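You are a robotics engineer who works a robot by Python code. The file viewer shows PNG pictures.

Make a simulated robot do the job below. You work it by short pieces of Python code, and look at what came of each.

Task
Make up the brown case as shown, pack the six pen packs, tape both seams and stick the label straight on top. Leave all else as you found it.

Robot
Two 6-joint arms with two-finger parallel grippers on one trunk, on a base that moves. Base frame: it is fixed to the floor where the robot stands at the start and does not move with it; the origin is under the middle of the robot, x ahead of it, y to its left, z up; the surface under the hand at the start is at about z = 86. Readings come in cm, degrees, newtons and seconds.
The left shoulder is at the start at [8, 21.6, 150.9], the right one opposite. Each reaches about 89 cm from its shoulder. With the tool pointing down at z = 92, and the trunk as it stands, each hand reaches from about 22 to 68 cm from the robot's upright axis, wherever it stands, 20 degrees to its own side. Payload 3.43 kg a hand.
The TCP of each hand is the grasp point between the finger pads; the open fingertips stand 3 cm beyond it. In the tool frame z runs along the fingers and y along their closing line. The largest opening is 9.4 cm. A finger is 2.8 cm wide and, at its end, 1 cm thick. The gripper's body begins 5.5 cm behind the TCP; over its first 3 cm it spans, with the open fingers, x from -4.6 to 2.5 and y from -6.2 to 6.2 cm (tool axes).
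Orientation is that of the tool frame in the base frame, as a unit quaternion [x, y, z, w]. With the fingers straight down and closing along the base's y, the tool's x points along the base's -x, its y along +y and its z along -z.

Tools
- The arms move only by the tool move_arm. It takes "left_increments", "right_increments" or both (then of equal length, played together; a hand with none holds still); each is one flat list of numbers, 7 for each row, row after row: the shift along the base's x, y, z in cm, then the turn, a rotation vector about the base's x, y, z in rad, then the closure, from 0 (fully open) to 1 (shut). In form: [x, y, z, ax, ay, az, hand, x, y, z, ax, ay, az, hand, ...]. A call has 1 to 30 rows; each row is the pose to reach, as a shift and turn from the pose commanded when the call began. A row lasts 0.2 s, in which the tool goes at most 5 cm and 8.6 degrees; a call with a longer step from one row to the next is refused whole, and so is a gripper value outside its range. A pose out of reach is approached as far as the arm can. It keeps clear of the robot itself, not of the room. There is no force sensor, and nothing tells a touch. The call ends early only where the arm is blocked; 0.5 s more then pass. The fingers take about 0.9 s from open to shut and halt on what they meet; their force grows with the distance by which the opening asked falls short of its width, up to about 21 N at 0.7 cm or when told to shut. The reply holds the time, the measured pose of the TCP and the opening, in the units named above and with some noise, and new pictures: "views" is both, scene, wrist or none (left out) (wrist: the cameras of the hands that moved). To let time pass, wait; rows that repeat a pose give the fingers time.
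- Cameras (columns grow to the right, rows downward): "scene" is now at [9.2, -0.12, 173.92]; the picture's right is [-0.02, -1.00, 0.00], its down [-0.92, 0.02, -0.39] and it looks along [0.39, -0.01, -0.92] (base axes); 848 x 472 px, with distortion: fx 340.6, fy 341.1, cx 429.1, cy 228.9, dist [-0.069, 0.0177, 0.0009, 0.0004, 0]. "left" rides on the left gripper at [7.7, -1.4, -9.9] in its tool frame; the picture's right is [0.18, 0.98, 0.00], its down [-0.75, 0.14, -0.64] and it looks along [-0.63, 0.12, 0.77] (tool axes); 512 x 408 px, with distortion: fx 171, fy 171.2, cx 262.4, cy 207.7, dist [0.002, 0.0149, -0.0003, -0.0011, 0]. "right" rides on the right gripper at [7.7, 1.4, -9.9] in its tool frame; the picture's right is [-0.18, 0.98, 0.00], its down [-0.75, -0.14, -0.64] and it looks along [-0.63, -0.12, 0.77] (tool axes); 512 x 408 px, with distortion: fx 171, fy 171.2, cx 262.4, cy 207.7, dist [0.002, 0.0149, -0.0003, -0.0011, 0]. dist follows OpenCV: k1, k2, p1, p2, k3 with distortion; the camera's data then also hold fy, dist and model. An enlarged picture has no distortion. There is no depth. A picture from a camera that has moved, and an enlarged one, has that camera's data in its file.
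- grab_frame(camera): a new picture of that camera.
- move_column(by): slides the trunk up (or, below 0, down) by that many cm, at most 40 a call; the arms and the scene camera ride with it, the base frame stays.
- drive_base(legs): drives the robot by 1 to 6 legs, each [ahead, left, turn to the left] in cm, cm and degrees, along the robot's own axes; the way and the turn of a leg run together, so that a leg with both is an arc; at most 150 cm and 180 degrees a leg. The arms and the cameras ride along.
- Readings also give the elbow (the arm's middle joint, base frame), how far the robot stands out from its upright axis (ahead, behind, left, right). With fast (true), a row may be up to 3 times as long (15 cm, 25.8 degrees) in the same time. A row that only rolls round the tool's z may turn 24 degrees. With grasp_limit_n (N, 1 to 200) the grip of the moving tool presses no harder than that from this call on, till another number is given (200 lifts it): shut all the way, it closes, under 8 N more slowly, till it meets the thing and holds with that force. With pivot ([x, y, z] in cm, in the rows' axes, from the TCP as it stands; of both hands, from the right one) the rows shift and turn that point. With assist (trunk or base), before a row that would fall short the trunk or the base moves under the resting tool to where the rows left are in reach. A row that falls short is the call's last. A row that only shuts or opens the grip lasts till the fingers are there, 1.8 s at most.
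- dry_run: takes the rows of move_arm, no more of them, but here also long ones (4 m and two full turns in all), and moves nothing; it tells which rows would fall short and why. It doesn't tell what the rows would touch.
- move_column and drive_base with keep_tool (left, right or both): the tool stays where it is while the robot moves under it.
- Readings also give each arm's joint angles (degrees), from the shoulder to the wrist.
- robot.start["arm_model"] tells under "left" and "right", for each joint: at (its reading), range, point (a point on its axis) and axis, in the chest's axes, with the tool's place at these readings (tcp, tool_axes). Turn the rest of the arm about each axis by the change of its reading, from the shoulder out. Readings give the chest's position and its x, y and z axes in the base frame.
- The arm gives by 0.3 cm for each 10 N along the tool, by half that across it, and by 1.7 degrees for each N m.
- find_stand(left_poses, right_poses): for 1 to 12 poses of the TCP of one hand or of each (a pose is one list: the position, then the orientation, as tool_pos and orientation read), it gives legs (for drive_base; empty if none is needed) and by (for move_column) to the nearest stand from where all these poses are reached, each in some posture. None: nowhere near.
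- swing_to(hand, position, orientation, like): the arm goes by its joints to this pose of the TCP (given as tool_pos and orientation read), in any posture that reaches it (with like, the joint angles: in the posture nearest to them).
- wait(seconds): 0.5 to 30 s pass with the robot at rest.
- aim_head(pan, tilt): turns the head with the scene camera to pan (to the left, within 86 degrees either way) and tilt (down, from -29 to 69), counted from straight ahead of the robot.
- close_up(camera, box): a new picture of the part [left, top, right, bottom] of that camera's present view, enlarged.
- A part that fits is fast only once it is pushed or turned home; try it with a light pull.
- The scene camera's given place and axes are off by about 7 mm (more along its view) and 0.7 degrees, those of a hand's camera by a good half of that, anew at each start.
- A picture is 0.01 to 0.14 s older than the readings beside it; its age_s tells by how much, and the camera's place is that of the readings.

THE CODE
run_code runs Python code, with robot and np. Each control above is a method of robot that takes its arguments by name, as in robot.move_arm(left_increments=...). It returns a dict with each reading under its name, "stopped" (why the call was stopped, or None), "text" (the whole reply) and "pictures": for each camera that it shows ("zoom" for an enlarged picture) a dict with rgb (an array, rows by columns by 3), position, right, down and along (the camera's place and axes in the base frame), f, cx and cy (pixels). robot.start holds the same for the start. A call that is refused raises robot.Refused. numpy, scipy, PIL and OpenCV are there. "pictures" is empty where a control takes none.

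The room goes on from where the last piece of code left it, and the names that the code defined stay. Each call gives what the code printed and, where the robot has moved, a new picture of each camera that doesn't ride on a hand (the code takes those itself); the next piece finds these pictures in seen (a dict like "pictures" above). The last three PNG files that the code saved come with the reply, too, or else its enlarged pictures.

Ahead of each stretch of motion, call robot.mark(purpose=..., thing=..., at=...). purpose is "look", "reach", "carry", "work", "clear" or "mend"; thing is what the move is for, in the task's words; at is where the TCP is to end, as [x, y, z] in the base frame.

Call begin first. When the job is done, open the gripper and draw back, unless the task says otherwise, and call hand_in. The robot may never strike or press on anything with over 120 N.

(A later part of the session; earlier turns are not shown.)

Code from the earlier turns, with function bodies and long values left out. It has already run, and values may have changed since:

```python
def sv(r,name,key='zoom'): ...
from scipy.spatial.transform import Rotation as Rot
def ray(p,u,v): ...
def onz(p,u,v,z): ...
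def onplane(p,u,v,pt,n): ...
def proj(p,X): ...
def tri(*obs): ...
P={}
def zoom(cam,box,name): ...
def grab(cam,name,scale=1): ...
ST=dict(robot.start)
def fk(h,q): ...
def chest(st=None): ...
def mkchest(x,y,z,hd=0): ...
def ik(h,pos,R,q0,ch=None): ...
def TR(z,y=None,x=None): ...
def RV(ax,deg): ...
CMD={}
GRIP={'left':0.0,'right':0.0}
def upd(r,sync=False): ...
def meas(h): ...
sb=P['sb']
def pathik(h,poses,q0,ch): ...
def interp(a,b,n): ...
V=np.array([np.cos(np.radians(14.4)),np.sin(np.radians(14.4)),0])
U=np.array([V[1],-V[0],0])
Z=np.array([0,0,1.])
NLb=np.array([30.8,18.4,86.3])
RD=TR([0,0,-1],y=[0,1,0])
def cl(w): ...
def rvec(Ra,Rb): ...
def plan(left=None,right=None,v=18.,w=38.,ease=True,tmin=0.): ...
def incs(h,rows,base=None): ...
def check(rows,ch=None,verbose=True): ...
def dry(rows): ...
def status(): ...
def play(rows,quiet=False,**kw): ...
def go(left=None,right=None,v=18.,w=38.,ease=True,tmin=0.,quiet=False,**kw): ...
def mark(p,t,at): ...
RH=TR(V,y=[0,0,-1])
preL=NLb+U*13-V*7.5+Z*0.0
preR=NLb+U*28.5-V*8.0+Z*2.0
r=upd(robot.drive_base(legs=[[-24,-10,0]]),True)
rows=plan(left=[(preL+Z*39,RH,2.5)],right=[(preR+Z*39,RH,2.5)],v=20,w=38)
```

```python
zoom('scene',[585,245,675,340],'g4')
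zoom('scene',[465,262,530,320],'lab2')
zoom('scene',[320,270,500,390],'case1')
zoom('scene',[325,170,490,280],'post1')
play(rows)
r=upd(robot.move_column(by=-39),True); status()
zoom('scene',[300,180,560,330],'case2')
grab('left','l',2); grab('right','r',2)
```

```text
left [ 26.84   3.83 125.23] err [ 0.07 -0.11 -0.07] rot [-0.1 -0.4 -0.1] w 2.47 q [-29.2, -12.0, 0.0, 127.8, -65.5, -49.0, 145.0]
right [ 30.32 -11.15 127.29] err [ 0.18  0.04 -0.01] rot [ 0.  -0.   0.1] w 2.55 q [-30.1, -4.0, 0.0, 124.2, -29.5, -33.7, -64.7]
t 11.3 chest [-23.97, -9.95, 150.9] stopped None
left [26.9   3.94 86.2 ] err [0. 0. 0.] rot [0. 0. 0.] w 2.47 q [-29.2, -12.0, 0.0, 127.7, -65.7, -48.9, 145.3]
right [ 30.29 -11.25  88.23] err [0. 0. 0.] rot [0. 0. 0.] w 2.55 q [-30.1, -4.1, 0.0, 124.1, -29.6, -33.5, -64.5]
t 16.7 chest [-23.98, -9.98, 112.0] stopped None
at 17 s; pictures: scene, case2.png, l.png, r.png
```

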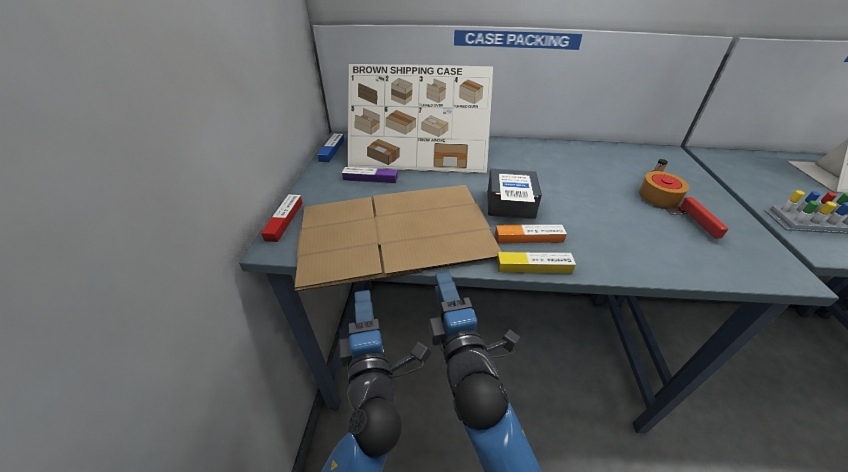

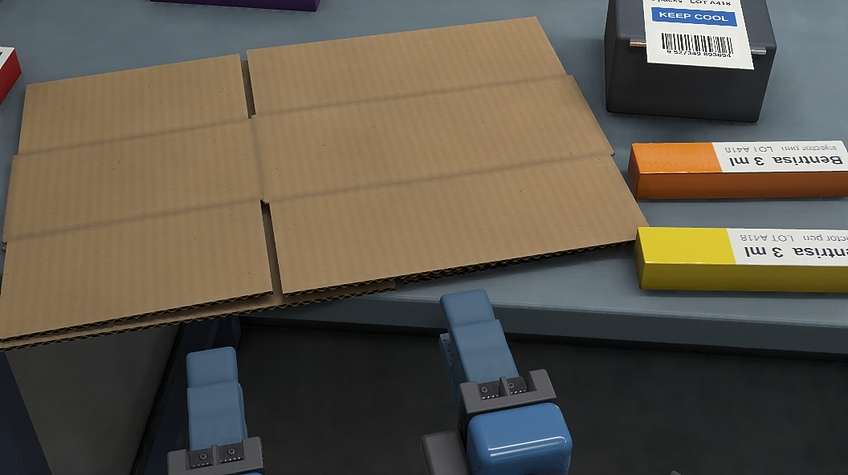

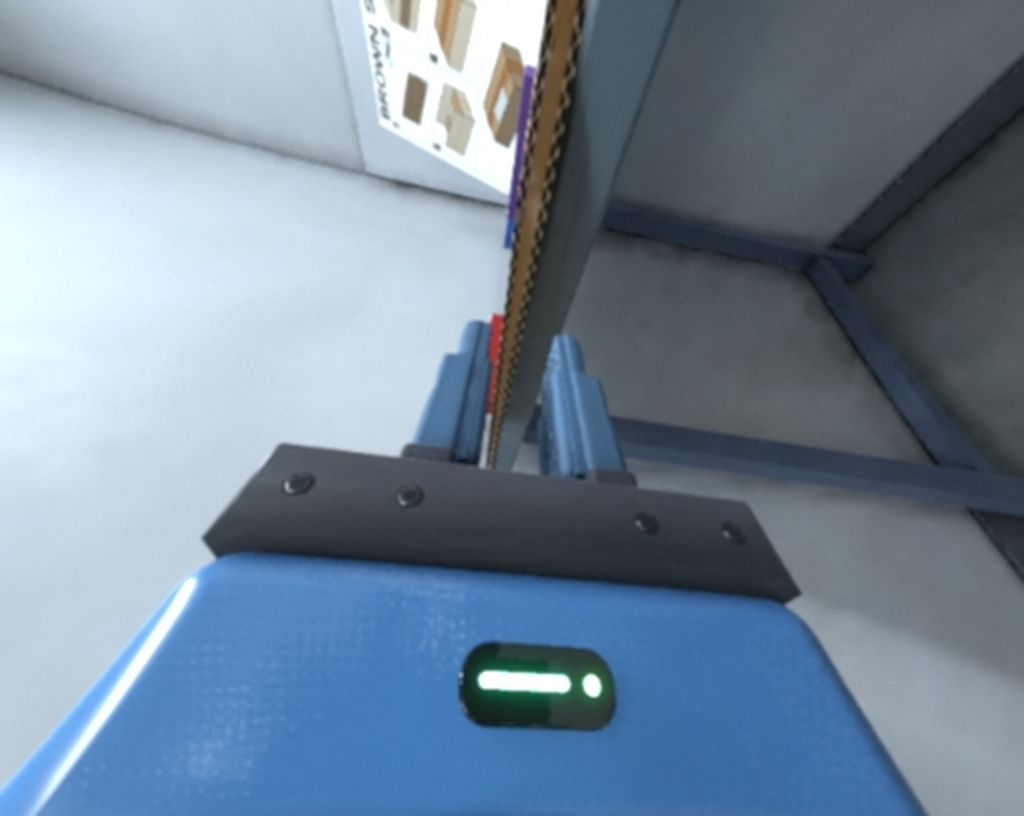

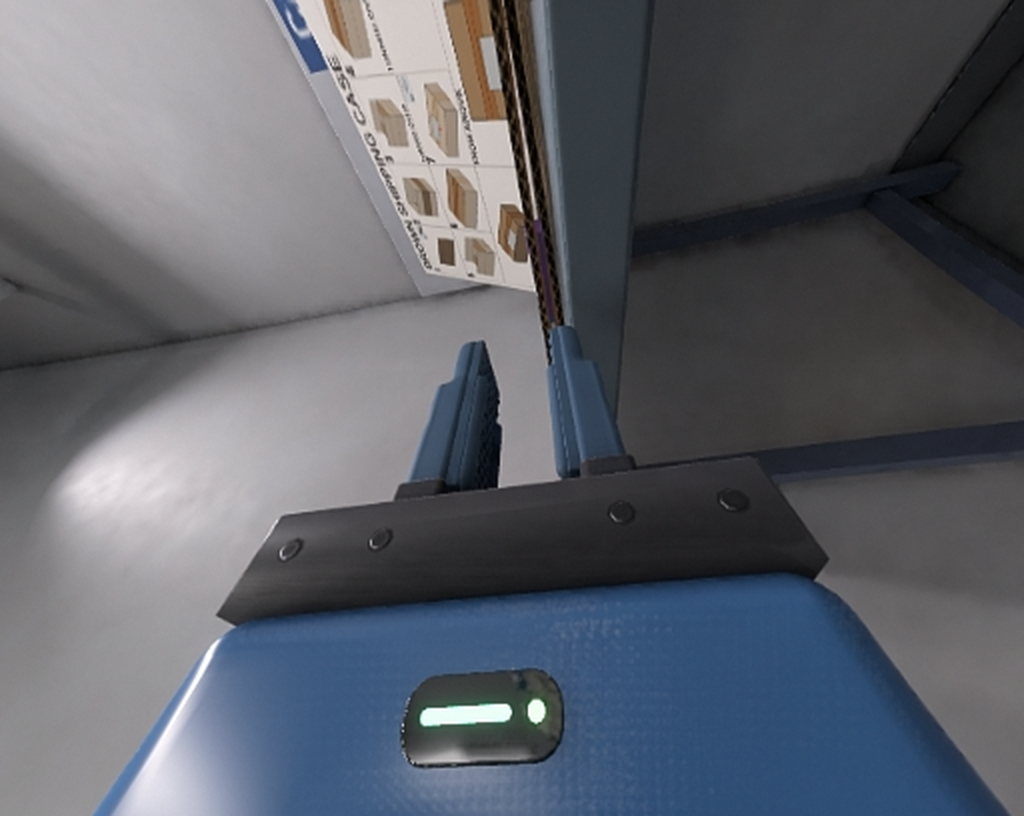

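```python
zoom('right',[205,0,330,100],'ra')
zoom('right',[210,140,335,245],'rb')
zoom('left',[205,140,330,245],'lb')
```

```text
at 17 s; pictures: ra.png, rb.png, lb.png
```

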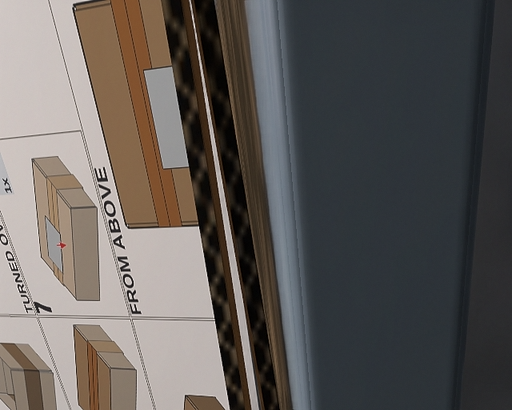

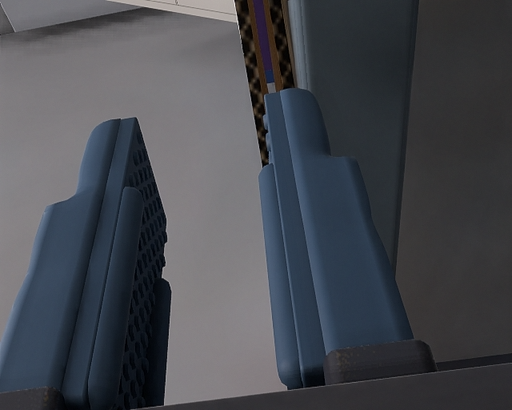

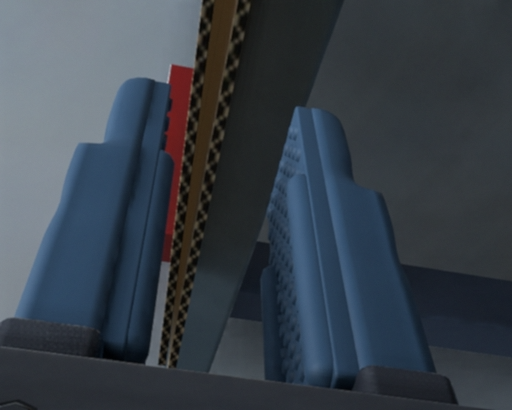

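```python
zoom('left',[205,0,330,100],'la')
zoom('right',[215,70,340,170],'rc')
zoom('scene',[345,250,465,305],'sc')
```

```text
at 17 s; pictures: la.png, rc.png, sc.png
```

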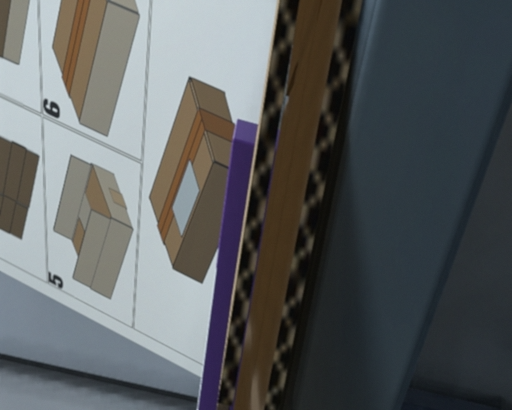

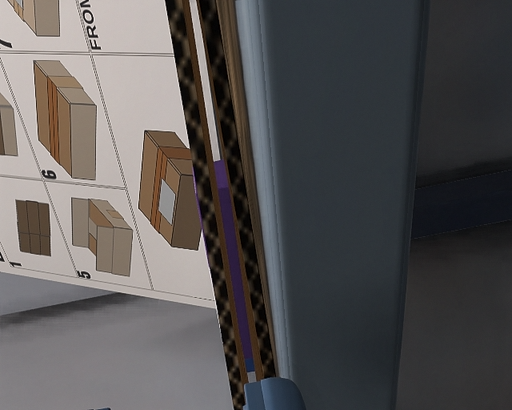

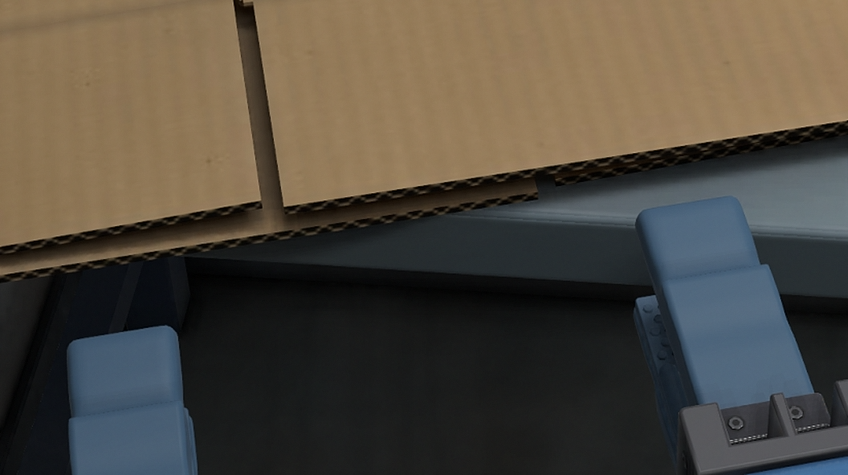

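```python
def uvz(X): d=X-NLb; return np.array([d@U,d@V,X[2]])
def tool(h,X): p,R=meas(h); return R.T@(X-p)
ra,rb,rc,la,lb,sc=[P[k] for k in 'ra rb rc la lb sc'.split()]
def E(p,u,v,dv=0): return uvz(onplane(p,u,v,NLb+V*dv,V))
print('right a y=0',[E(ra,u,0,d) for u,d in((163,0),(185,0),(196,.4),(214,.4))])
print('right a y=400',[E(ra,u,400,d) for u,d in((227,0),(245,0),(261,.4),(277,.4))])
print('right c y=300',[E(rc,u,300,d) for u,d in((214,0),(229,0),(251,.4),(264,.4))])
print('left a y=20',[E(la,u,20,d) for u,d in((277,.4),(296,.4),(337,0),(358,0))])
print('left a y=380',[E(la,u,380,d) for u,d in((222,.4),(238,.4),(271,0),(289,0))])
print('left b y=20',[E(lb,u,20,d) for u,d in((200,.4),(212,.4),(235,0),(247,0))])
print('left b y=350',[E(lb,u,350,d) for u,d in((161,.4),(168,.4),(173,0),(179,0))])
for h,p,pts in(('right',rb,[(120,119),(135,118),(98,125),(88,140),(76,195),(48,205),(33,262),(0,372),(128,187),(139,192),(266,94),(281,90),(305,90),(318,102),(331,155),(357,160),(372,222),(411,340),(260,168)]),('left',lb,[(168,83),(155,80),(130,79),(118,90),(104,143),(78,145),(296,107),(312,108),(330,111),(342,125),(354,183),(383,192),(289,178),(172,160)])):
    tp,tR=meas(h)
    print(h,ST[h+'_grip_width'])
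    for uv in pts: print(uv,tool(h,onplane(p,*uv,tp+tR[:,0]*1.4,tR[:,0])))
c1=P['c1'];
print('slot minor',tri((c1,574,306),(sc,261,201)),'slot major',tri((c1,590,311),(sc,284,207)))
X=onz(sc,537,193,86.5);print('bottom major corner',uvz(X),'bottom minor corner',uvz(onz(sc,556,177,86.6)))
print('tips',tool('right',onz(sc,640,210,ST['right_tool_pos'][2]+2.2)),tool('right',onz(sc,738,196,ST['right_tool_pos'][2]+2.2)),tool('left',onz(sc,70,340,ST['left_tool_pos'][2]+2.2)),tool('left',onz(sc,176,326,ST['left_tool_pos'][2]+2.2)))
```

```text
right a y=0 [array([39.39,  0.  , 87.42]), array([39.32, -0.  , 87.06]), array([39.36,  0.4 , 86.88]), array([39.3 ,  0.4 , 86.58])]
right a y=400 [array([33.57, -0.  , 87.49]), array([33.5,  0. , 87.1]), array([33.37,  0.4 , 86.76]), array([33.31,  0.4 , 86.41])]
right c y=300 [array([29.93,  0.  , 87.5 ]), array([29.86,  0.  , 87.13]), array([29.61,  0.4 , 86.58]), array([29.55,  0.4 , 86.25])]
left a y=20 [array([23.8 ,  0.4 , 87.73]), array([23.86,  0.4 , 87.41]), array([23.92,  0.  , 86.76]), array([23.98,  0.  , 86.42])]
left a y=380 [array([18.57,  0.4 , 87.74]), array([18.63,  0.4 , 87.4 ]), array([18.81, -0.  , 86.73]), array([18.88, -0.  , 86.36])]
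left b y=20 [array([14.43,  0.4 , 87.65]), array([14.49,  0.4 , 87.34]), array([14.74, -0.  , 86.77]), array([14.8 ,  0.  , 86.46])]
left b y=350 [array([ 1.54,  0.4 , 87.2 ]), array([ 1.59,  0.4 , 86.94]), array([ 2.06, -0.  , 86.77]), array([ 2.1 ,  0.  , 86.55])]
right 2.55
(120, 119) [ 1.4  -1.84  2.87]
(135, 118) [ 1.4 -1.5  2.8]
(98, 125) [ 1.4  -2.3   2.77]
(88, 140) [ 1.4  -2.43  2.18]
(76, 195) [ 1.4  -2.35  0.16]
(48, 205) [ 1.4  -2.84 -0.02]
(33, 262) [ 1.4  -2.76 -1.64]
(0, 372) [ 1.4  -2.72 -3.96]
(128, 187) [ 1.4  -1.38  0.15]
(139, 192) [ 1.4  -1.15 -0.07]
(266, 94) [1.4  1.26 2.87]
(281, 90) [1.4  1.58 2.93]
(305, 90) [1.4  2.05 2.75]
(318, 102) [1.4  2.24 2.14]
(331, 155) [1.4  2.23 0.14]
(357, 160) [ 1.4   2.63 -0.14]
(372, 222) [ 1.4   2.57 -1.89]
(411, 340) [ 1.4   2.61 -4.3 ]
(260, 168) [1.4  1.   0.09]
left 2.47
(168, 83) [ 1.4  -1.95  3.66]
(155, 80) [ 1.4  -2.24  3.7 ]
(130, 79) [ 1.4  -2.76  3.54]
(118, 90) [ 1.4  -2.93  2.94]
(104, 143) [ 1.4  -2.9   0.77]
(78, 145) [ 1.4  -3.33  0.56]
(296, 107) [1.4  0.89 3.58]
(312, 108) [1.4  1.27 3.67]
(330, 111) [1.4  1.68 3.68]
(342, 125) [1.4  1.89 3.1 ]
(354, 183) [1.4  1.83 0.79]
(383, 192) [1.4  2.38 0.64]
(289, 178) [1.4  0.55 0.59]
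(172, 160) [ 1.4  -1.64  0.56]
slot minor (array([35.56,  1.76, 87.23]), [0.05, 0.05]) slot major (array([35.29,  1.05, 87.29]), [0.05, 0.05])
bottom major corner [25.29 -0.27 86.5 ] bottom minor corner [25.95  0.15 86.6 ]
tips [-1.34 -2.19  2.78] [ 1.39 -2.2   2.71] [-1.36 -2.19  2.79] [ 1.46 -2.19  2.67]
at 17 s; pictures: none, as the robot has not moved
```

```python
def C(u,v,z): p=NLb+U*u+V*v; p[2]=z; return p
def Rtilt(a): return TR(V*np.cos(np.radians(a))-Z*np.sin(np.radians(a)),x=U)
def tcp_from(pt,R,off): return np.array(pt)-R@np.array(off,float)
R25=Rtilt(25)
wR=2.5
mark('reach','brown case',C(13,-2.55,86.2))
go(left=[(C(13,-3.8,86.2),RH,0.9),(C(13,-2.55,86.2),None,None,0.6)],
   right=[(tcp_from(C(28,-1.6,87.2),R25,[0,wR/2,2.95]),R25,wR),(tcp_from(C(28,-0.4,86.85),R25,[0,wR/2,2.95]),None,None,0.6)],v=8,w=25)
zoom('scene',[345,245,465,305],'sc')
zoom('right',[215,120,340,220],'rb')
zoom('left',[205,130,330,230],'lb')
```

```text
left [31.54  5.12 86.33] err [-0.02 -0.05  0.13] rot [ 0.3  0.2 -0.1] w 0.89 q [-22.8, -6.1, 0.0, 122.4, -59.4, -44.4, 140.4]
right [35.26 -9.31 89.38] err [-0.04  0.04  0.15] rot [-0.2 -0.3  0. ] w 2.48 q [-27.9, 14.4, 0.0, 121.1, -13.1, -71.3, -80.2]
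t 19.1 chest [-24.01, -10.08, 112.08] stopped None
at 19 s; pictures: scene, sc.png, rb.png, lb.png
```

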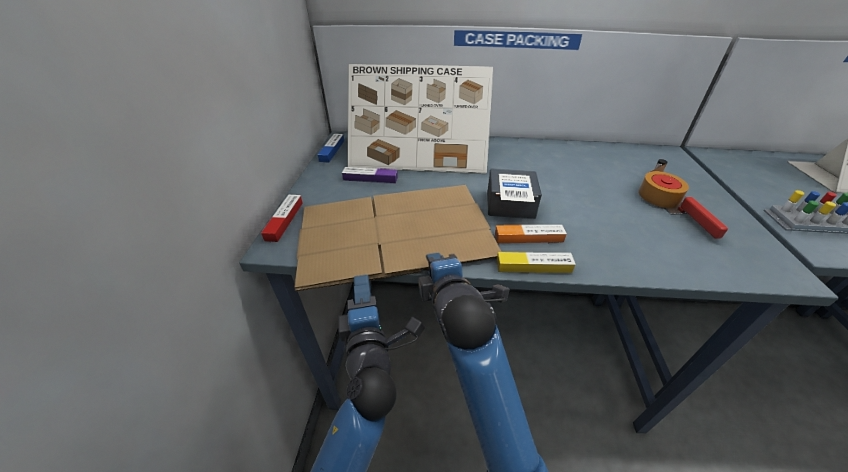

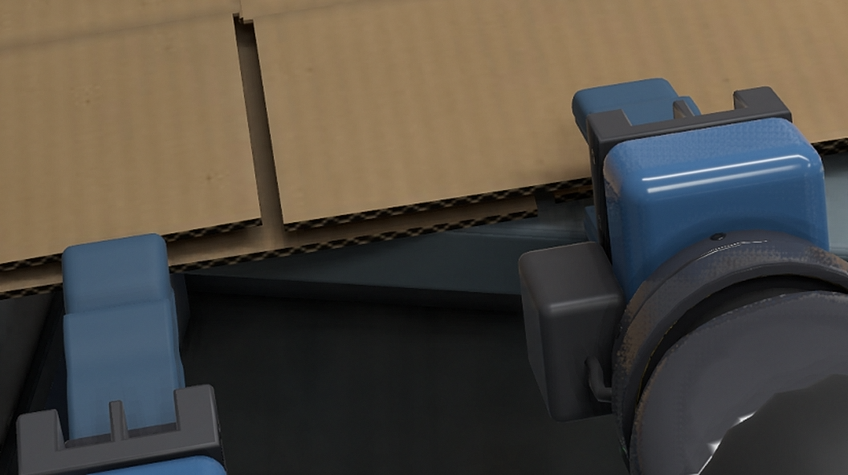

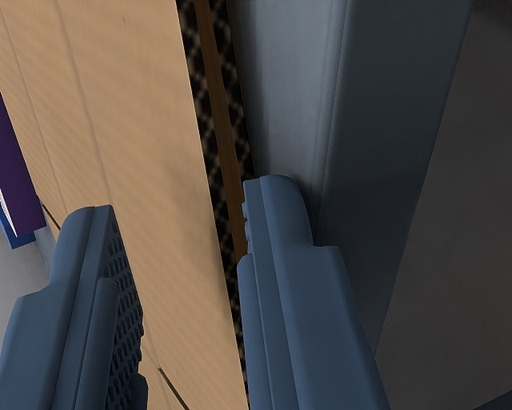

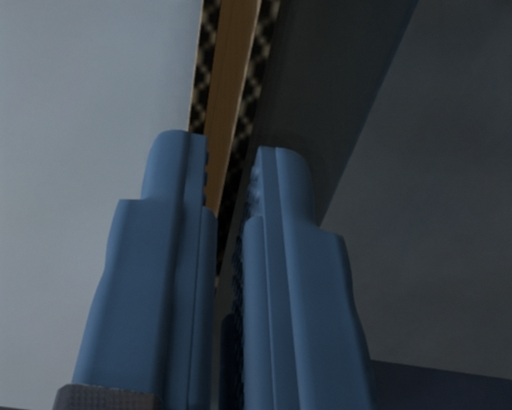

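```python
rb2=P['rb']; sc2=P['sc']
tp,tR=meas('right')
print('top upper edge',uvz(onz(rb2,177,5,87.5)),uvz(onz(rb2,200,160,87.5)),uvz(onz(rb2,235,330,87.5)))
print('top lower edge',uvz(onz(rb2,192,5,87.13)),uvz(onz(rb2,216,160,87.13)))
print('minor upper',uvz(onz(rb2,210,5,86.62)),uvz(onz(rb2,237,160,86.57)))
for uv in[(243,181),(257,179),(275,175),(295,181),(305,200)]: print(uvz(onplane(rb2,*uv,tp+tR[:,0]*1.4,tR[:,0])))
print('slot',uvz(onz(sc2,261,218,87.25)),uvz(onz(sc2,284,224,87.3)),uvz(onz(sc,261,201,87.25)),uvz(onz(sc,284,207,87.3)))
print('left tip',uvz(onz(sc2,110,239,87.5)))
```

```text
top upper edge [32.69 -0.02 87.5 ] [29.73  0.27 87.5 ] [25.46  0.05 87.5 ]
top lower edge [32.56  0.22 87.13] [29.57  0.33 87.13]
minor upper [32.37  0.6  86.62] [29.3   0.55 86.57]
[29.36 -0.52 86.98]
[29.36 -0.65 86.73]
[29.36 -0.77 86.39]
[29.36 -1.28 86.24]
[29.36 -2.06 86.49]
slot [17.25  0.45 87.25] [17.88  0.02 87.3 ] [17.25  0.45 87.25] [17.88  0.02 87.3 ]
left tip [12.92  0.32 87.5 ]
at 19 s; pictures: none, as the robot has not moved
```

```python
mark('reach','brown case',CMD['right'][0]+V*1.1+Z*1.2)
go(left=[(CMD['left'][0]+V*0.08-Z*0.1,None,0)],tmin=0.8,quiet=True)
pr=CMD['right'][0]
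go(right=[(pr+V*1.05-Z*0.04,None,None,0.6),(pr+V*1.15+Z*1.2,None,None,0.6)],v=4)
zoom('scene',[300,200,510,310],'sc')
zoom('right',[190,90,365,230],'rb')
zoom('left',[180,90,355,230],'lb')
```

```text
left [31.72  5.02 86.13] err [ 0.08 -0.17  0.03] rot [ 0.2  0.1 -0.1] w 0.25 q [-22.6, -6.1, 0.0, 122.0, -59.7, -43.9, 140.9]
right [36.48 -9.01 90.41] err [ 0.07  0.06 -0.02] rot [-0.4 -0.2 -0. ] w 2.56 q [-27.7, 17.1, 0.0, 119.5, -12.9, -72.5, -80.7]
t 22.7 chest [-23.93, -10.0, 111.97] stopped None
at 23 s; pictures: scene, sc.png, rb.png, lb.png
```

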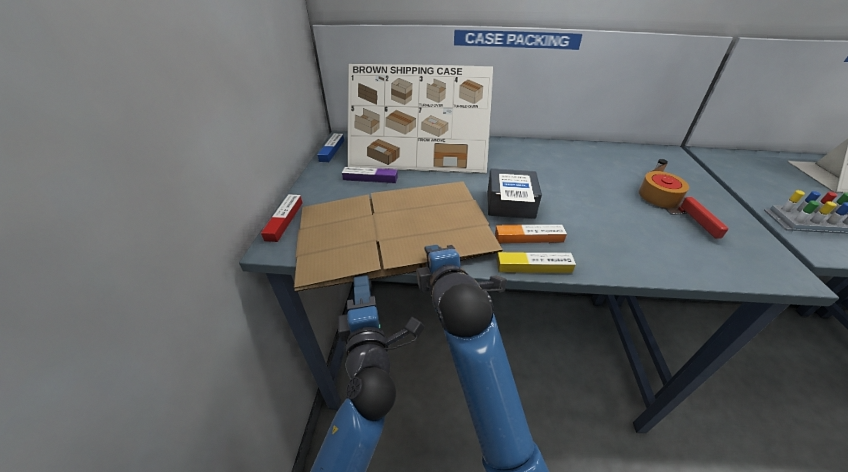

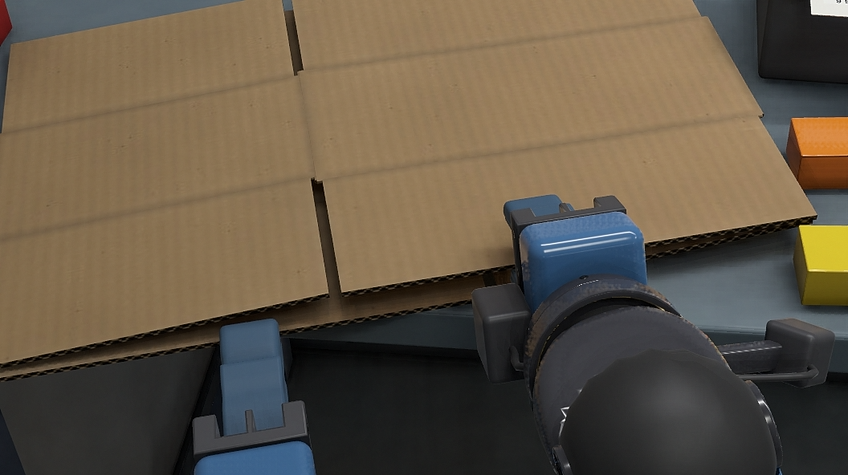

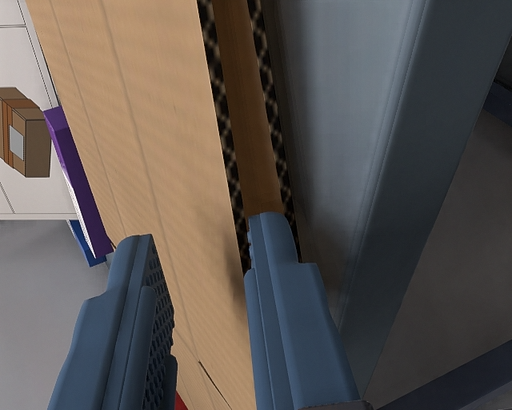

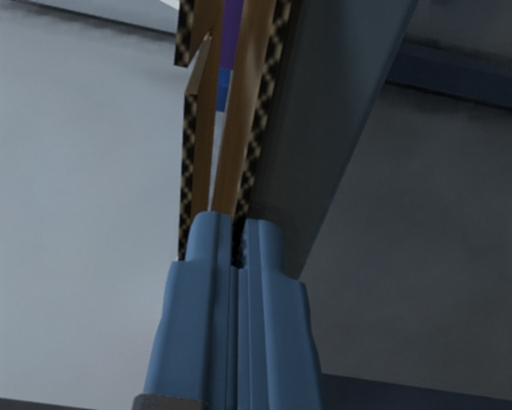

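```python
mark('reach','brown case',C(27.8,-0.1,89.4))
R12=Rtilt(12)
go(right=[(tcp_from(C(28,1.7,88.35),R12,[0,0.9,2.95]),R12,1.8),(C(27.8,-0.1,89.6),RH,0.8),(C(27.8,-0.1,89.4),RH,0,0.6)],v=5,w=20,quiet=True)
mark('reach','brown case',C(13,-0.1,86.2))
go(left=[(C(13,-2.47,86.15),None,0.85,0.6),(C(13,-0.1,86.15),None,None),(C(13,-0.1,86.2),None,0,0.6)],v=5)
zoom('scene',[280,180,530,320],'sc')
zoom('right',[140,60,390,260],'rb')
zoom('left',[140,60,390,260],'lb')
```

```text
left [33.89  5.62 86.26] err [-0.05 -0.16  0.06] rot [ 0.1  0.2 -0.2] w 0.25 q [-20.2, -3.1, 0.0, 119.2, -57.1, -42.2, 138.9]
right [37.66 -8.31 89.38] err [ 0.04  0.24 -0.02] rot [-0.1  0.2 -0. ] w 0.26 q [-28.1, 8.3, 0.0, 111.8, -26.1, -33.2, -67.7]
t 29.5 chest [-23.94, -9.99, 111.97] stopped None
at 30 s; pictures: scene, sc.png, rb.png, lb.png
```

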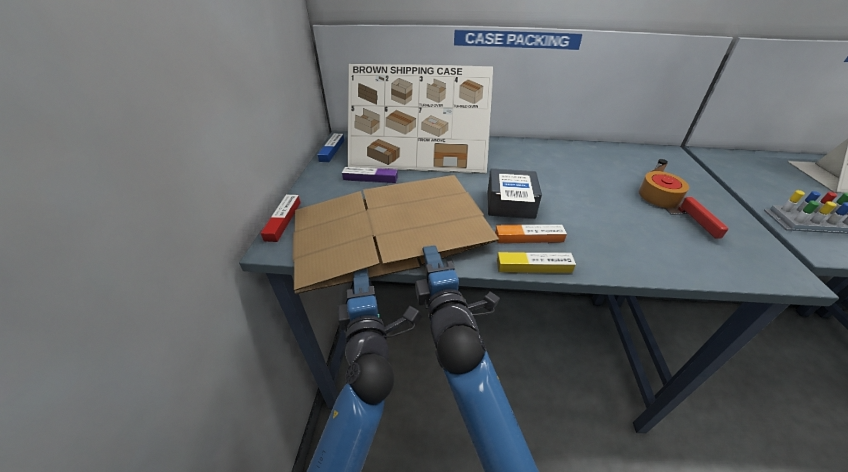

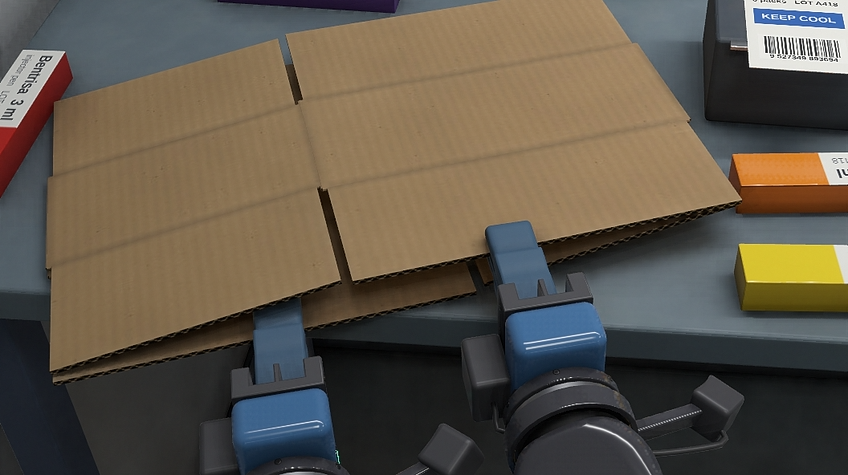

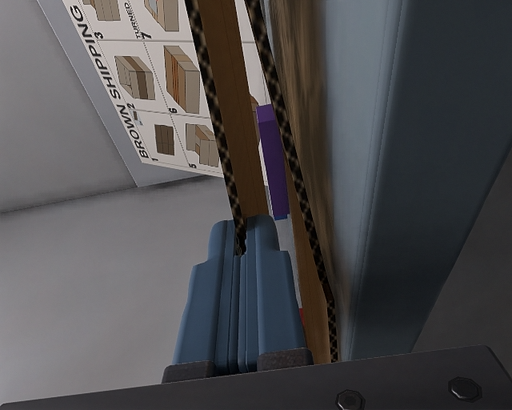

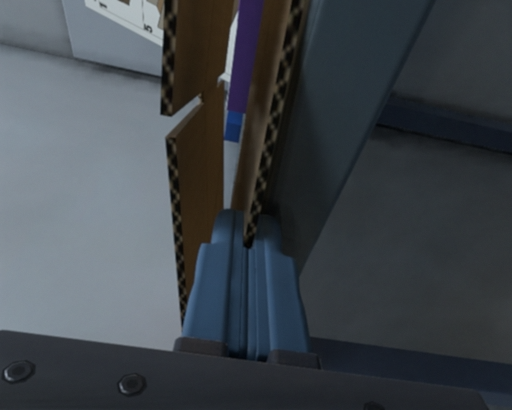

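```python
Bw=18.0
pL0=CMD['left'][0].copy(); pR0=CMD['right'][0].copy()
th0=np.degrees(np.arcsin((pR0[2]-pL0[2]-0.33)/Bw)); du0=(pR0-pL0)@U
SOFF=du0-Bw*np.cos(np.radians(th0))
print(th0,du0,SOFF)
def rel_right(pL,RL,th):
    # right TCP from the left one, for opening angle th (tool x = along flap, tool -y = towards the other long wall)
    return pL+RL[:,0]*(SOFF+Bw*np.cos(np.radians(th)))-RL[:,1]*(0.33+Bw*np.sin(np.radians(th)))
L=[];Rr=[]
for f in np.linspace(0,1,13)[1:]:
    th=th0+(90-th0)*f
    RL=RV(Z,-12*f**2)@RH; pL=pL0+np.array([-0.9,-9,0.05])*np.array([f**.7,f**1.5,1])
    L.append((pL,RL,0)); Rr.append((rel_right(pL,RL,th),RL,0))
rows=plan(L,Rr,v=7,w=20); check(rows); dry(rows)
mark('work','brown case',Rr[-1][0])
play(rows)
zoom('scene',[260,110,560,330],'sc')
grab('left','l',2); grab('right','r',2)
```

```text
9.174651271568143 14.799999999999999 -2.969724252221811
left rows 16 err 0.0 maxstep 1.1 
  min [-29.  -3.   0. 118. -58. -43. 137.] max [-20.  -2.   0. 119. -54. -40. 140.] end [-29.  -2.   0. 118. -54. -40. 137.]
right rows 16 err 0.0 maxstep 4.6 
  min [-47.   8.   0. 112. -51. -65. -72.] max [-28.  27.   0. 123. -24. -33. -62.] end [-47.  27.   0. 116. -51. -65. -62.]
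every row is in reach
left [33.13 -3.3  86.59] err [ 0.09 -0.08  0.34] rot [ 0.1 -0.2  1.1] w 0.25 q [-29.2, -1.5, 0.0, 117.7, -55.6, -40.6, 137.7]
right [ 32.76  -0.07 104.92] err [-0.15  0.18  0.34] rot [ 0.1 -0.2 -0.5] w 0.26 q [-47.5, 27.2, 0.0, 116.3, -52.0, -65.3, -62.0]
t 33.1 chest [-23.98, -9.98, 111.97] stopped None
at 33 s; pictures: scene, sc.png, l.png, r.png
```

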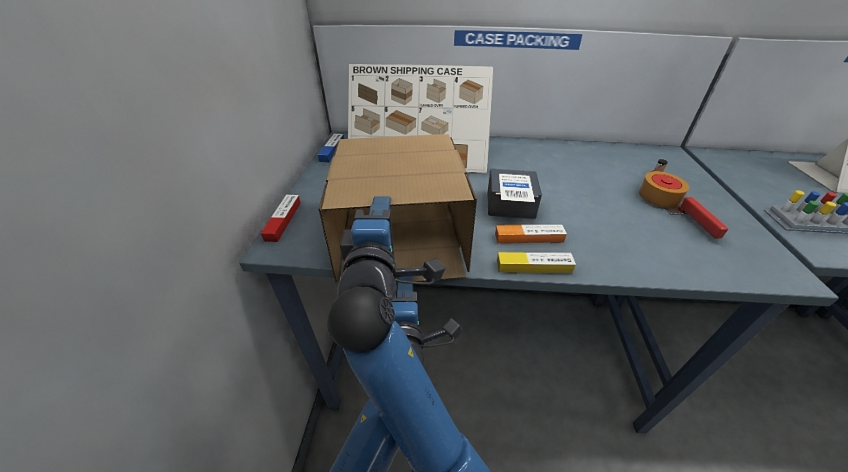

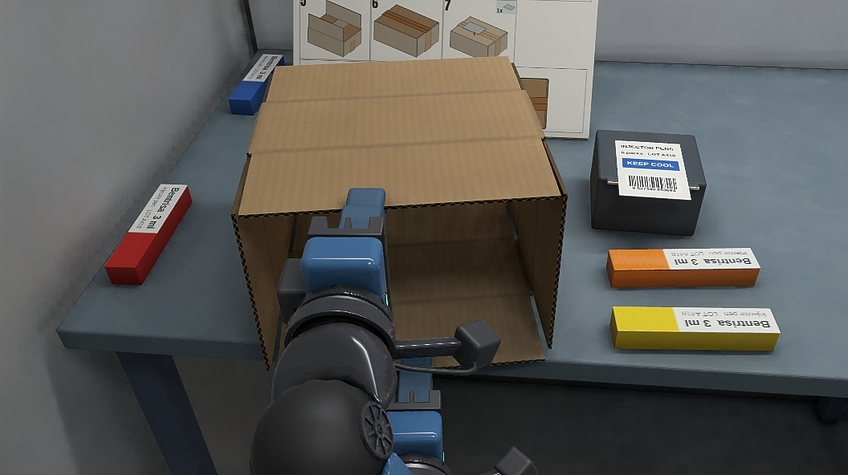

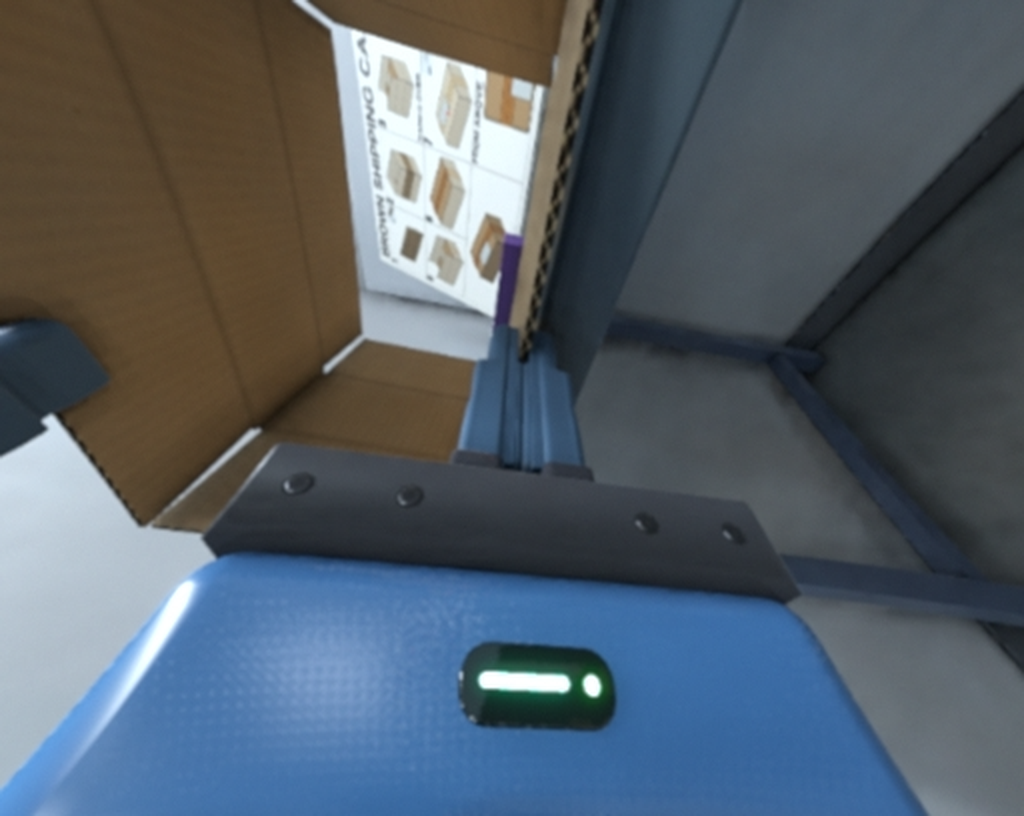

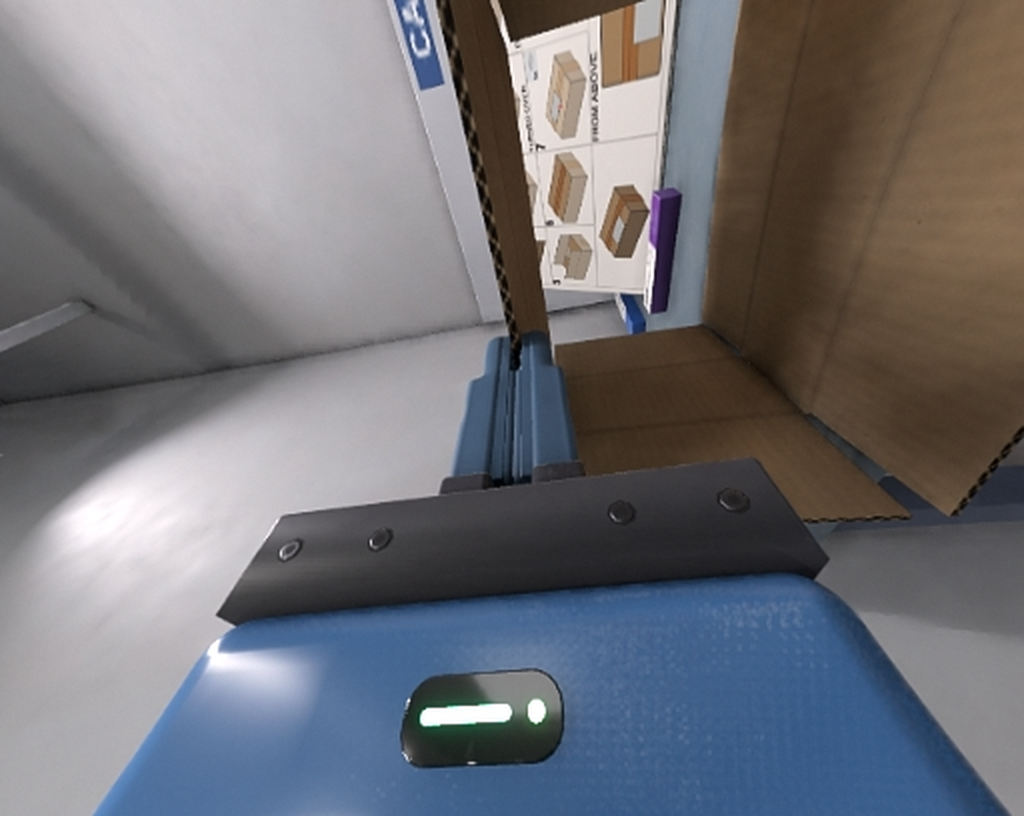

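```python
r=robot.grab_frame(camera='scene'); print(r.keys())
r=upd(robot.wait(seconds=0.5)); status()
sc=zoom('scene',[305,125,495,295],'sc')
```

```text
dict_keys(['stopped', 'text', 'taken', 'pictures'])
left [33.12 -3.3  86.6 ] err [ 0.08 -0.08  0.35] rot [-0.1 -0.3  0.9] w 0.25 q [-29.2, -1.5, 0.0, 117.8, -55.5, -40.6, 137.6]
right [ 32.77  -0.07 104.92] err [-0.14  0.18  0.34] rot [ 0.1 -0.2 -0.5] w 0.26 q [-47.5, 27.2, 0.0, 116.3, -52.0, -65.3, -62.0]
t 33.6 chest [-23.98, -9.98, 111.97] stopped None
at 34 s; pictures: scene, sc.png
```

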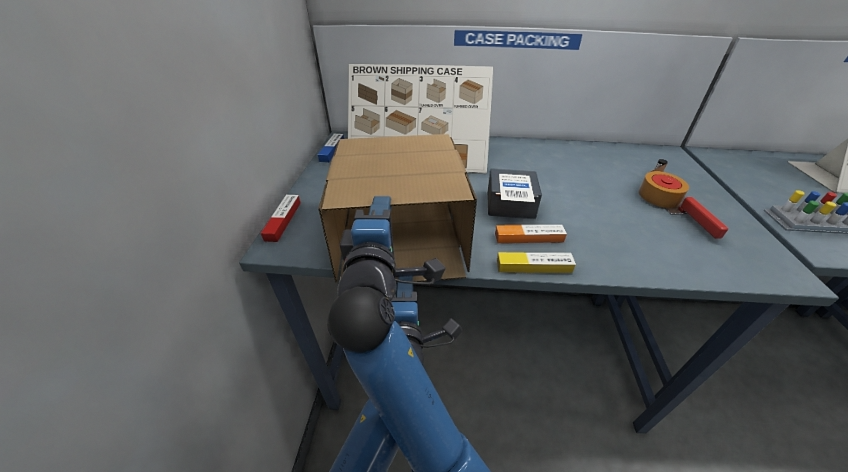

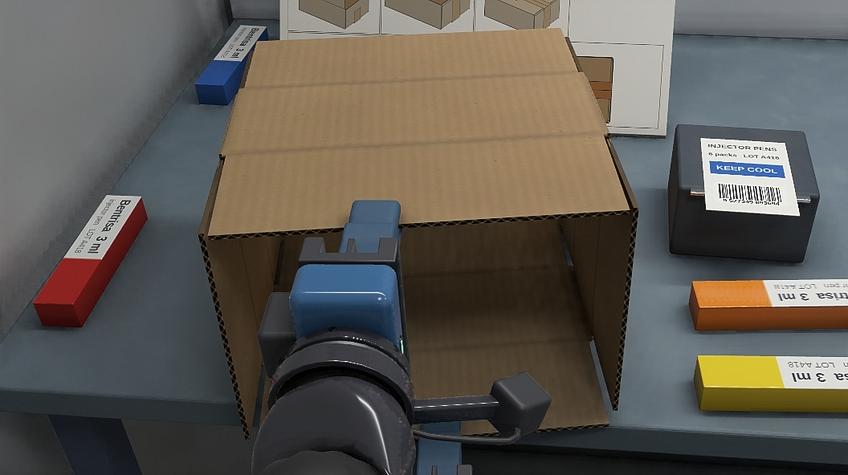

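```python
zt=105.1
for n,uv in dict(NL=(209,236),NR=(629,209),cNL=(219,156),cNR=(609,136),cFL=(239,88),cFR=(584,72),FL=(258,41),FR=(562,29),mL=(199,235),mR=(638,210)).items(): print(n,onz(sc,*uv,zt))
for n,uv in dict(bNR=(609,425),mRb=(618,410),mLb=(247,438),cbR=(591,340),cbFR=(575,265)).items(): print(n,onz(sc,*uv,86.6))
rr=P['r']; ll=P['l']
print('bottom major left corner',tri((rr,952/2,516/2),(sc,254,440)))
print('left minor bottom',tri((rr,911/2,517/2),(sc,247,438)))
print('top left crease',tri((ll,260/2,428/2),(sc,219,158)),'top left corner',tri((ll,141/2,525/2),(sc,209,240)))
```

```text
NL [ 32.93   9.85 105.1 ]
NR [ 36.69 -15.52 105.1 ]
cNL [ 41.91  11.7  105.1 ]
cNR [ 45.51 -14.69 105.1 ]
cFL [ 51.52  12.8  105.1 ]
cFR [ 55.08 -13.22 105.1 ]
FL [ 59.59  13.3  105.1 ]
FR [ 62.81 -11.58 105.1 ]
mL [ 33.01  10.48 105.1 ]
mR [ 36.6  -16.08 105.1 ]
bNR [ 35.41 -15.52  86.6 ]
mRb [ 36.94 -16.26  86.6 ]
mLb [33.18 10.9  86.6 ]
cbR [ 44.6  -14.49  86.6 ]
cbFR [ 54.42 -13.38  86.6 ]
bottom major left corner (array([32.44, 10.09, 86.66]), [0.41, 0.41])
left minor bottom (array([32.58, 10.63, 87.3 ]), [0.01, 0.01])
top left crease (array([ 42.16,  11.49, 105.05]), [0.35, 0.35]) top left corner (array([ 32.92,   9.55, 105.16]), [0.38, 0.38])
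at 34 s; pictures: none, as the robot has not moved
```

```python
zoom('left',[200,100,350,220],'lb')
zoom('right',[190,110,340,230],'rb')
zoom('scene',[385,255,480,310],'sd')
```

```text
at 34 s; pictures: lb.png, rb.png, sd.png
```

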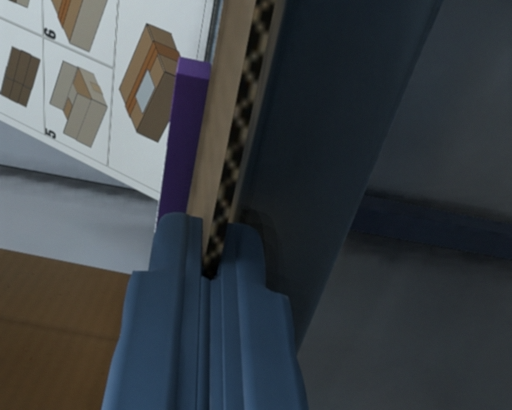

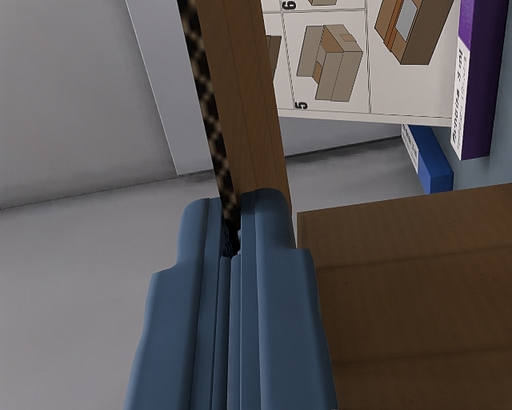

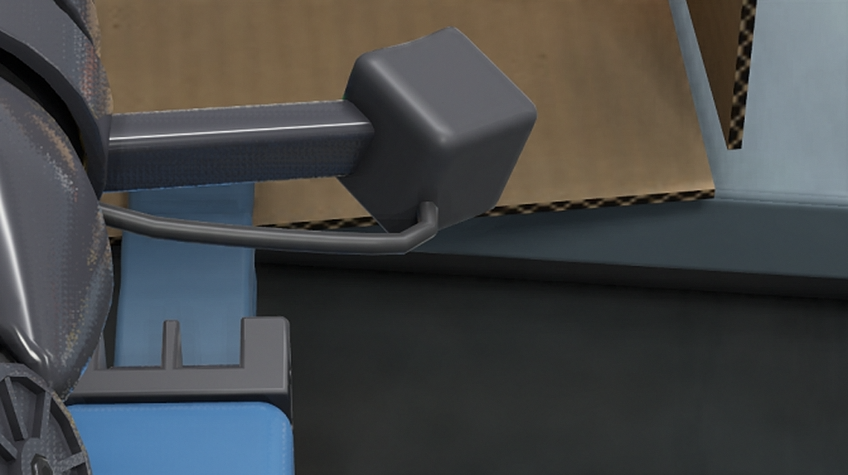

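```python
Uc=RV(Z,7.6)@np.array([0,-1.,0]); Vc=RV(Z,7.6)@np.array([1.,0,0])
pL1=CMD['left'][0].copy(); pR1=CMD['right'][0].copy(); R1=CMD['left'][1].copy()
def arcpose(th,sh):
    d=Uc*Bw*np.cos(np.radians(th))+Z*Bw*(np.sin(np.radians(th))-1)
    return (pL1+sh,R1,0),(pR1+sh+d,R1,0)
sh=np.array([-0.8,0,0.35])
seq=[arcpose(t,sh*min(1,(i+1)/2)) for i,t in enumerate([97,104,111,118])]
rows=plan([a for a,b in seq],[b for a,b in seq],v=7); check(rows); dry(rows)
mark('work','brown case',seq[-1][1][0])
play(rows)
zoom('scene',[270,110,500,310],'sa')
seq=[arcpose(t,sh) for t in [111,104,97,90]]
go([a for a,b in seq],[b for a,b in seq],v=7)
zoom('scene',[305,125,495,295],'sc')
zoom('right',[190,110,340,230],'rb')
```

```text
left rows 9 err 0.0 maxstep 1.5 
  min [-30.  -3.   0. 118. -54. -41. 136.] max [-29.  -2.   0. 120. -54. -40. 137.] end [-30.  -3.   0. 120. -54. -41. 136.]
right rows 9 err 0.0 maxstep 2.2 
  min [-56.  27.   0. 104. -62. -66. -62.] max [-47.  31.   0. 116. -51. -65. -51.] end [-56.  31.   0. 104. -62. -65. -51.]
every row is in reach
left [32.29 -3.35 86.85] err [ 0.05 -0.13  0.25] rot [0.1 0.1 0.2] w 0.25 q [-29.7, -2.6, 0.0, 119.6, -54.1, -41.1, 136.2]
right [ 31.42   4.15 104.38] err [ 0.43 -3.98  1.56] rot [ 0.1 -0.1 -0.8] w 0.26 q [-52.5, 29.6, 0.0, 110.9, -58.2, -66.3, -57.2]
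t 35.0 chest [-23.94, -10.0, 111.97] stopped None
left [32.23 -3.47 87.05] err [-0.01 -0.25  0.45] rot [ 0.1 -0.6 -0.1] w 0.27 q [-29.8, -2.8, 0.0, 119.8, -54.8, -40.4, 136.7]
right [ 32.8   -4.28 106.37] err [ 0.69 -4.03  1.44] rot [-0.2  0.6  0.1] w 0.43 q [-43.0, 26.0, 0.0, 123.5, -44.7, -67.9, -69.3]
t 37.1 chest [-23.91, -9.99, 111.97] stopped None
at 37 s; pictures: scene, sa.png, sc.png, rb.png
```

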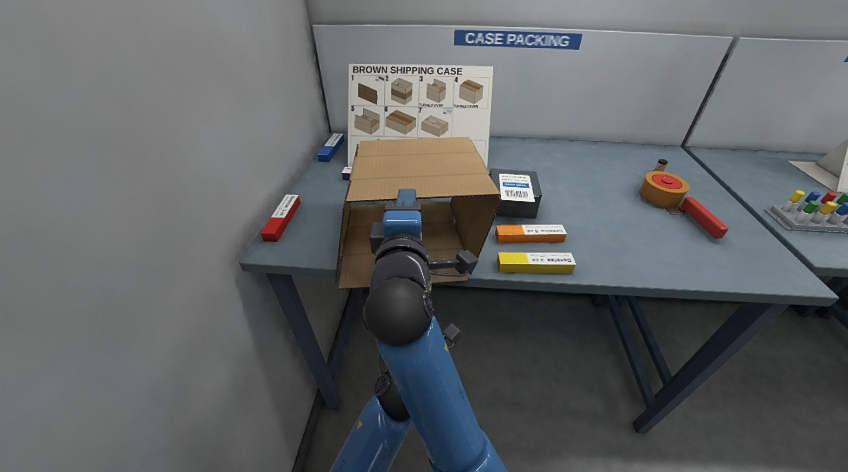

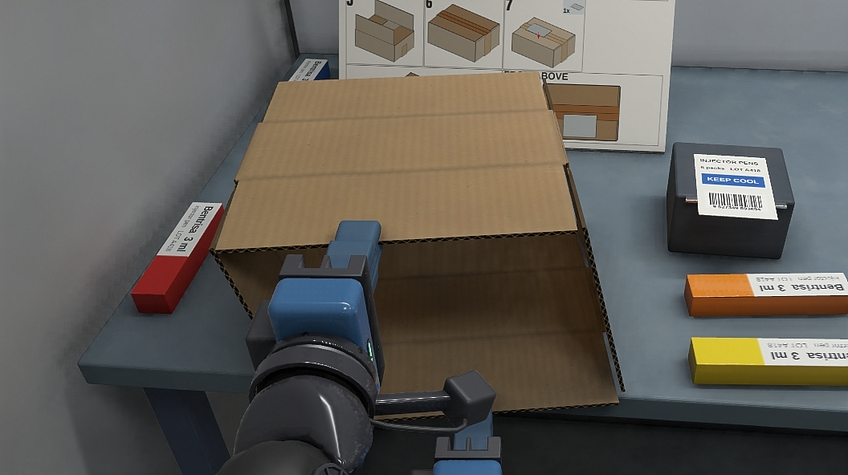

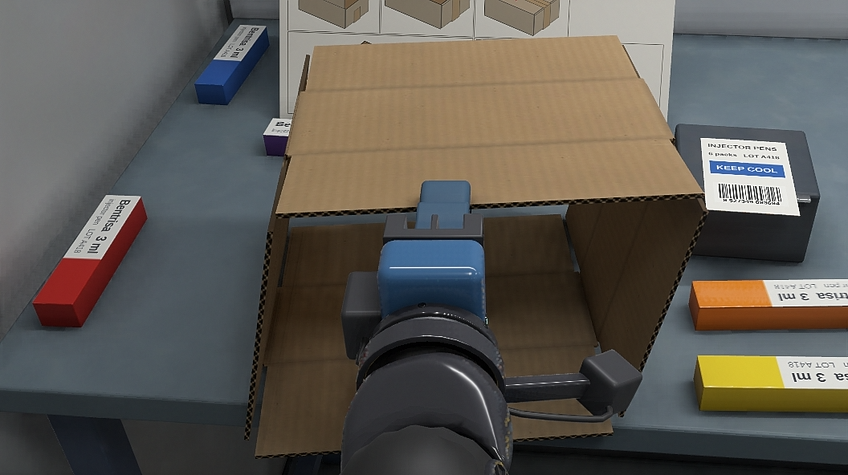

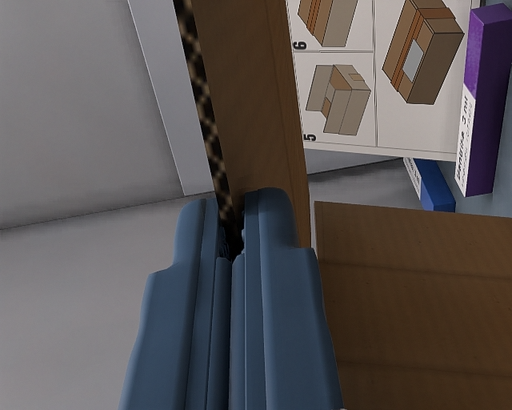

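```python
KEYS=('time_s','left_','right_','trunk travel','robot x','stands out','chest ','head pan')
def extra(r): return [l for l in r['text'].split('\n') if not l.startswith(KEYS)]
def play(rows,quiet=False,tol=1.0,**kw):
    N=len(next(iter(rows.values()))); nc=int(np.ceil(N/30)); b=np.linspace(0,N,nc+1).round().astype(int)
    for i in range(nc):
        part={h:rw[b[i]:b[i+1]] for h,rw in rows.items()}
        r=upd(robot.move_arm(**{h+'_increments':incs(h,rw) for h,rw in part.items()},**kw))
        for h,rw in part.items(): CMD[h]=(rw[-1][0].copy(),rw[-1][1].copy()); GRIP[h]=rw[-1][2]
        ex=extra(r)
        if ex: print('NOTE',ex)
        bad=[h for h in part if np.linalg.norm(meas(h)[0]-CMD[h][0])>tol or np.degrees(np.linalg.norm(rvec(meas(h)[1],CMD[h][1])))>4]
        if r['stopped'] or bad:
            print('STOPPED',r['stopped'],bad); status()
            for h in part: CMD[h]=meas(h)
            raise RuntimeError('stopped')
    if not quiet: status()
    return r
for h in CMD: CMD[h]=meas(h)
CMD['left']=(np.array([32.23,-3.4,86.9]),R1); CMD['right']=(CMD['right'][0],R1)
tgt=np.array([32.9,-9.0,104.6])
mark('mend','brown case',tgt)
go(right=[(CMD['right'][0]-Z*0.8,None,3.0,0.5),(tgt,None,5.5)],v=7)
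zoom('scene',[305,125,535,295],'sc')
grab('right','r',2)
```

```text
NOTE ["right joints allow a turn about the tool's z of: [240.0, -100.0]"]
left [32.3  -3.38 86.66] err [ 0.07  0.02 -0.24] rot [-0.1  0.1  0.1] w 0.25 q [-29.7, -2.9, 0.0, 119.8, -53.9, -40.9, 136.1]
right [ 33.04  -8.97 104.55] err [ 0.14  0.03 -0.05] rot [-0.4  0.2 -0.2] w 5.82 q [-37.5, 20.6, 0.0, 128.2, -39.7, -65.1, -71.0]
t 39.9 chest [-23.92, -9.99, 111.97] stopped None
at 40 s; pictures: scene, sc.png, r.png
```

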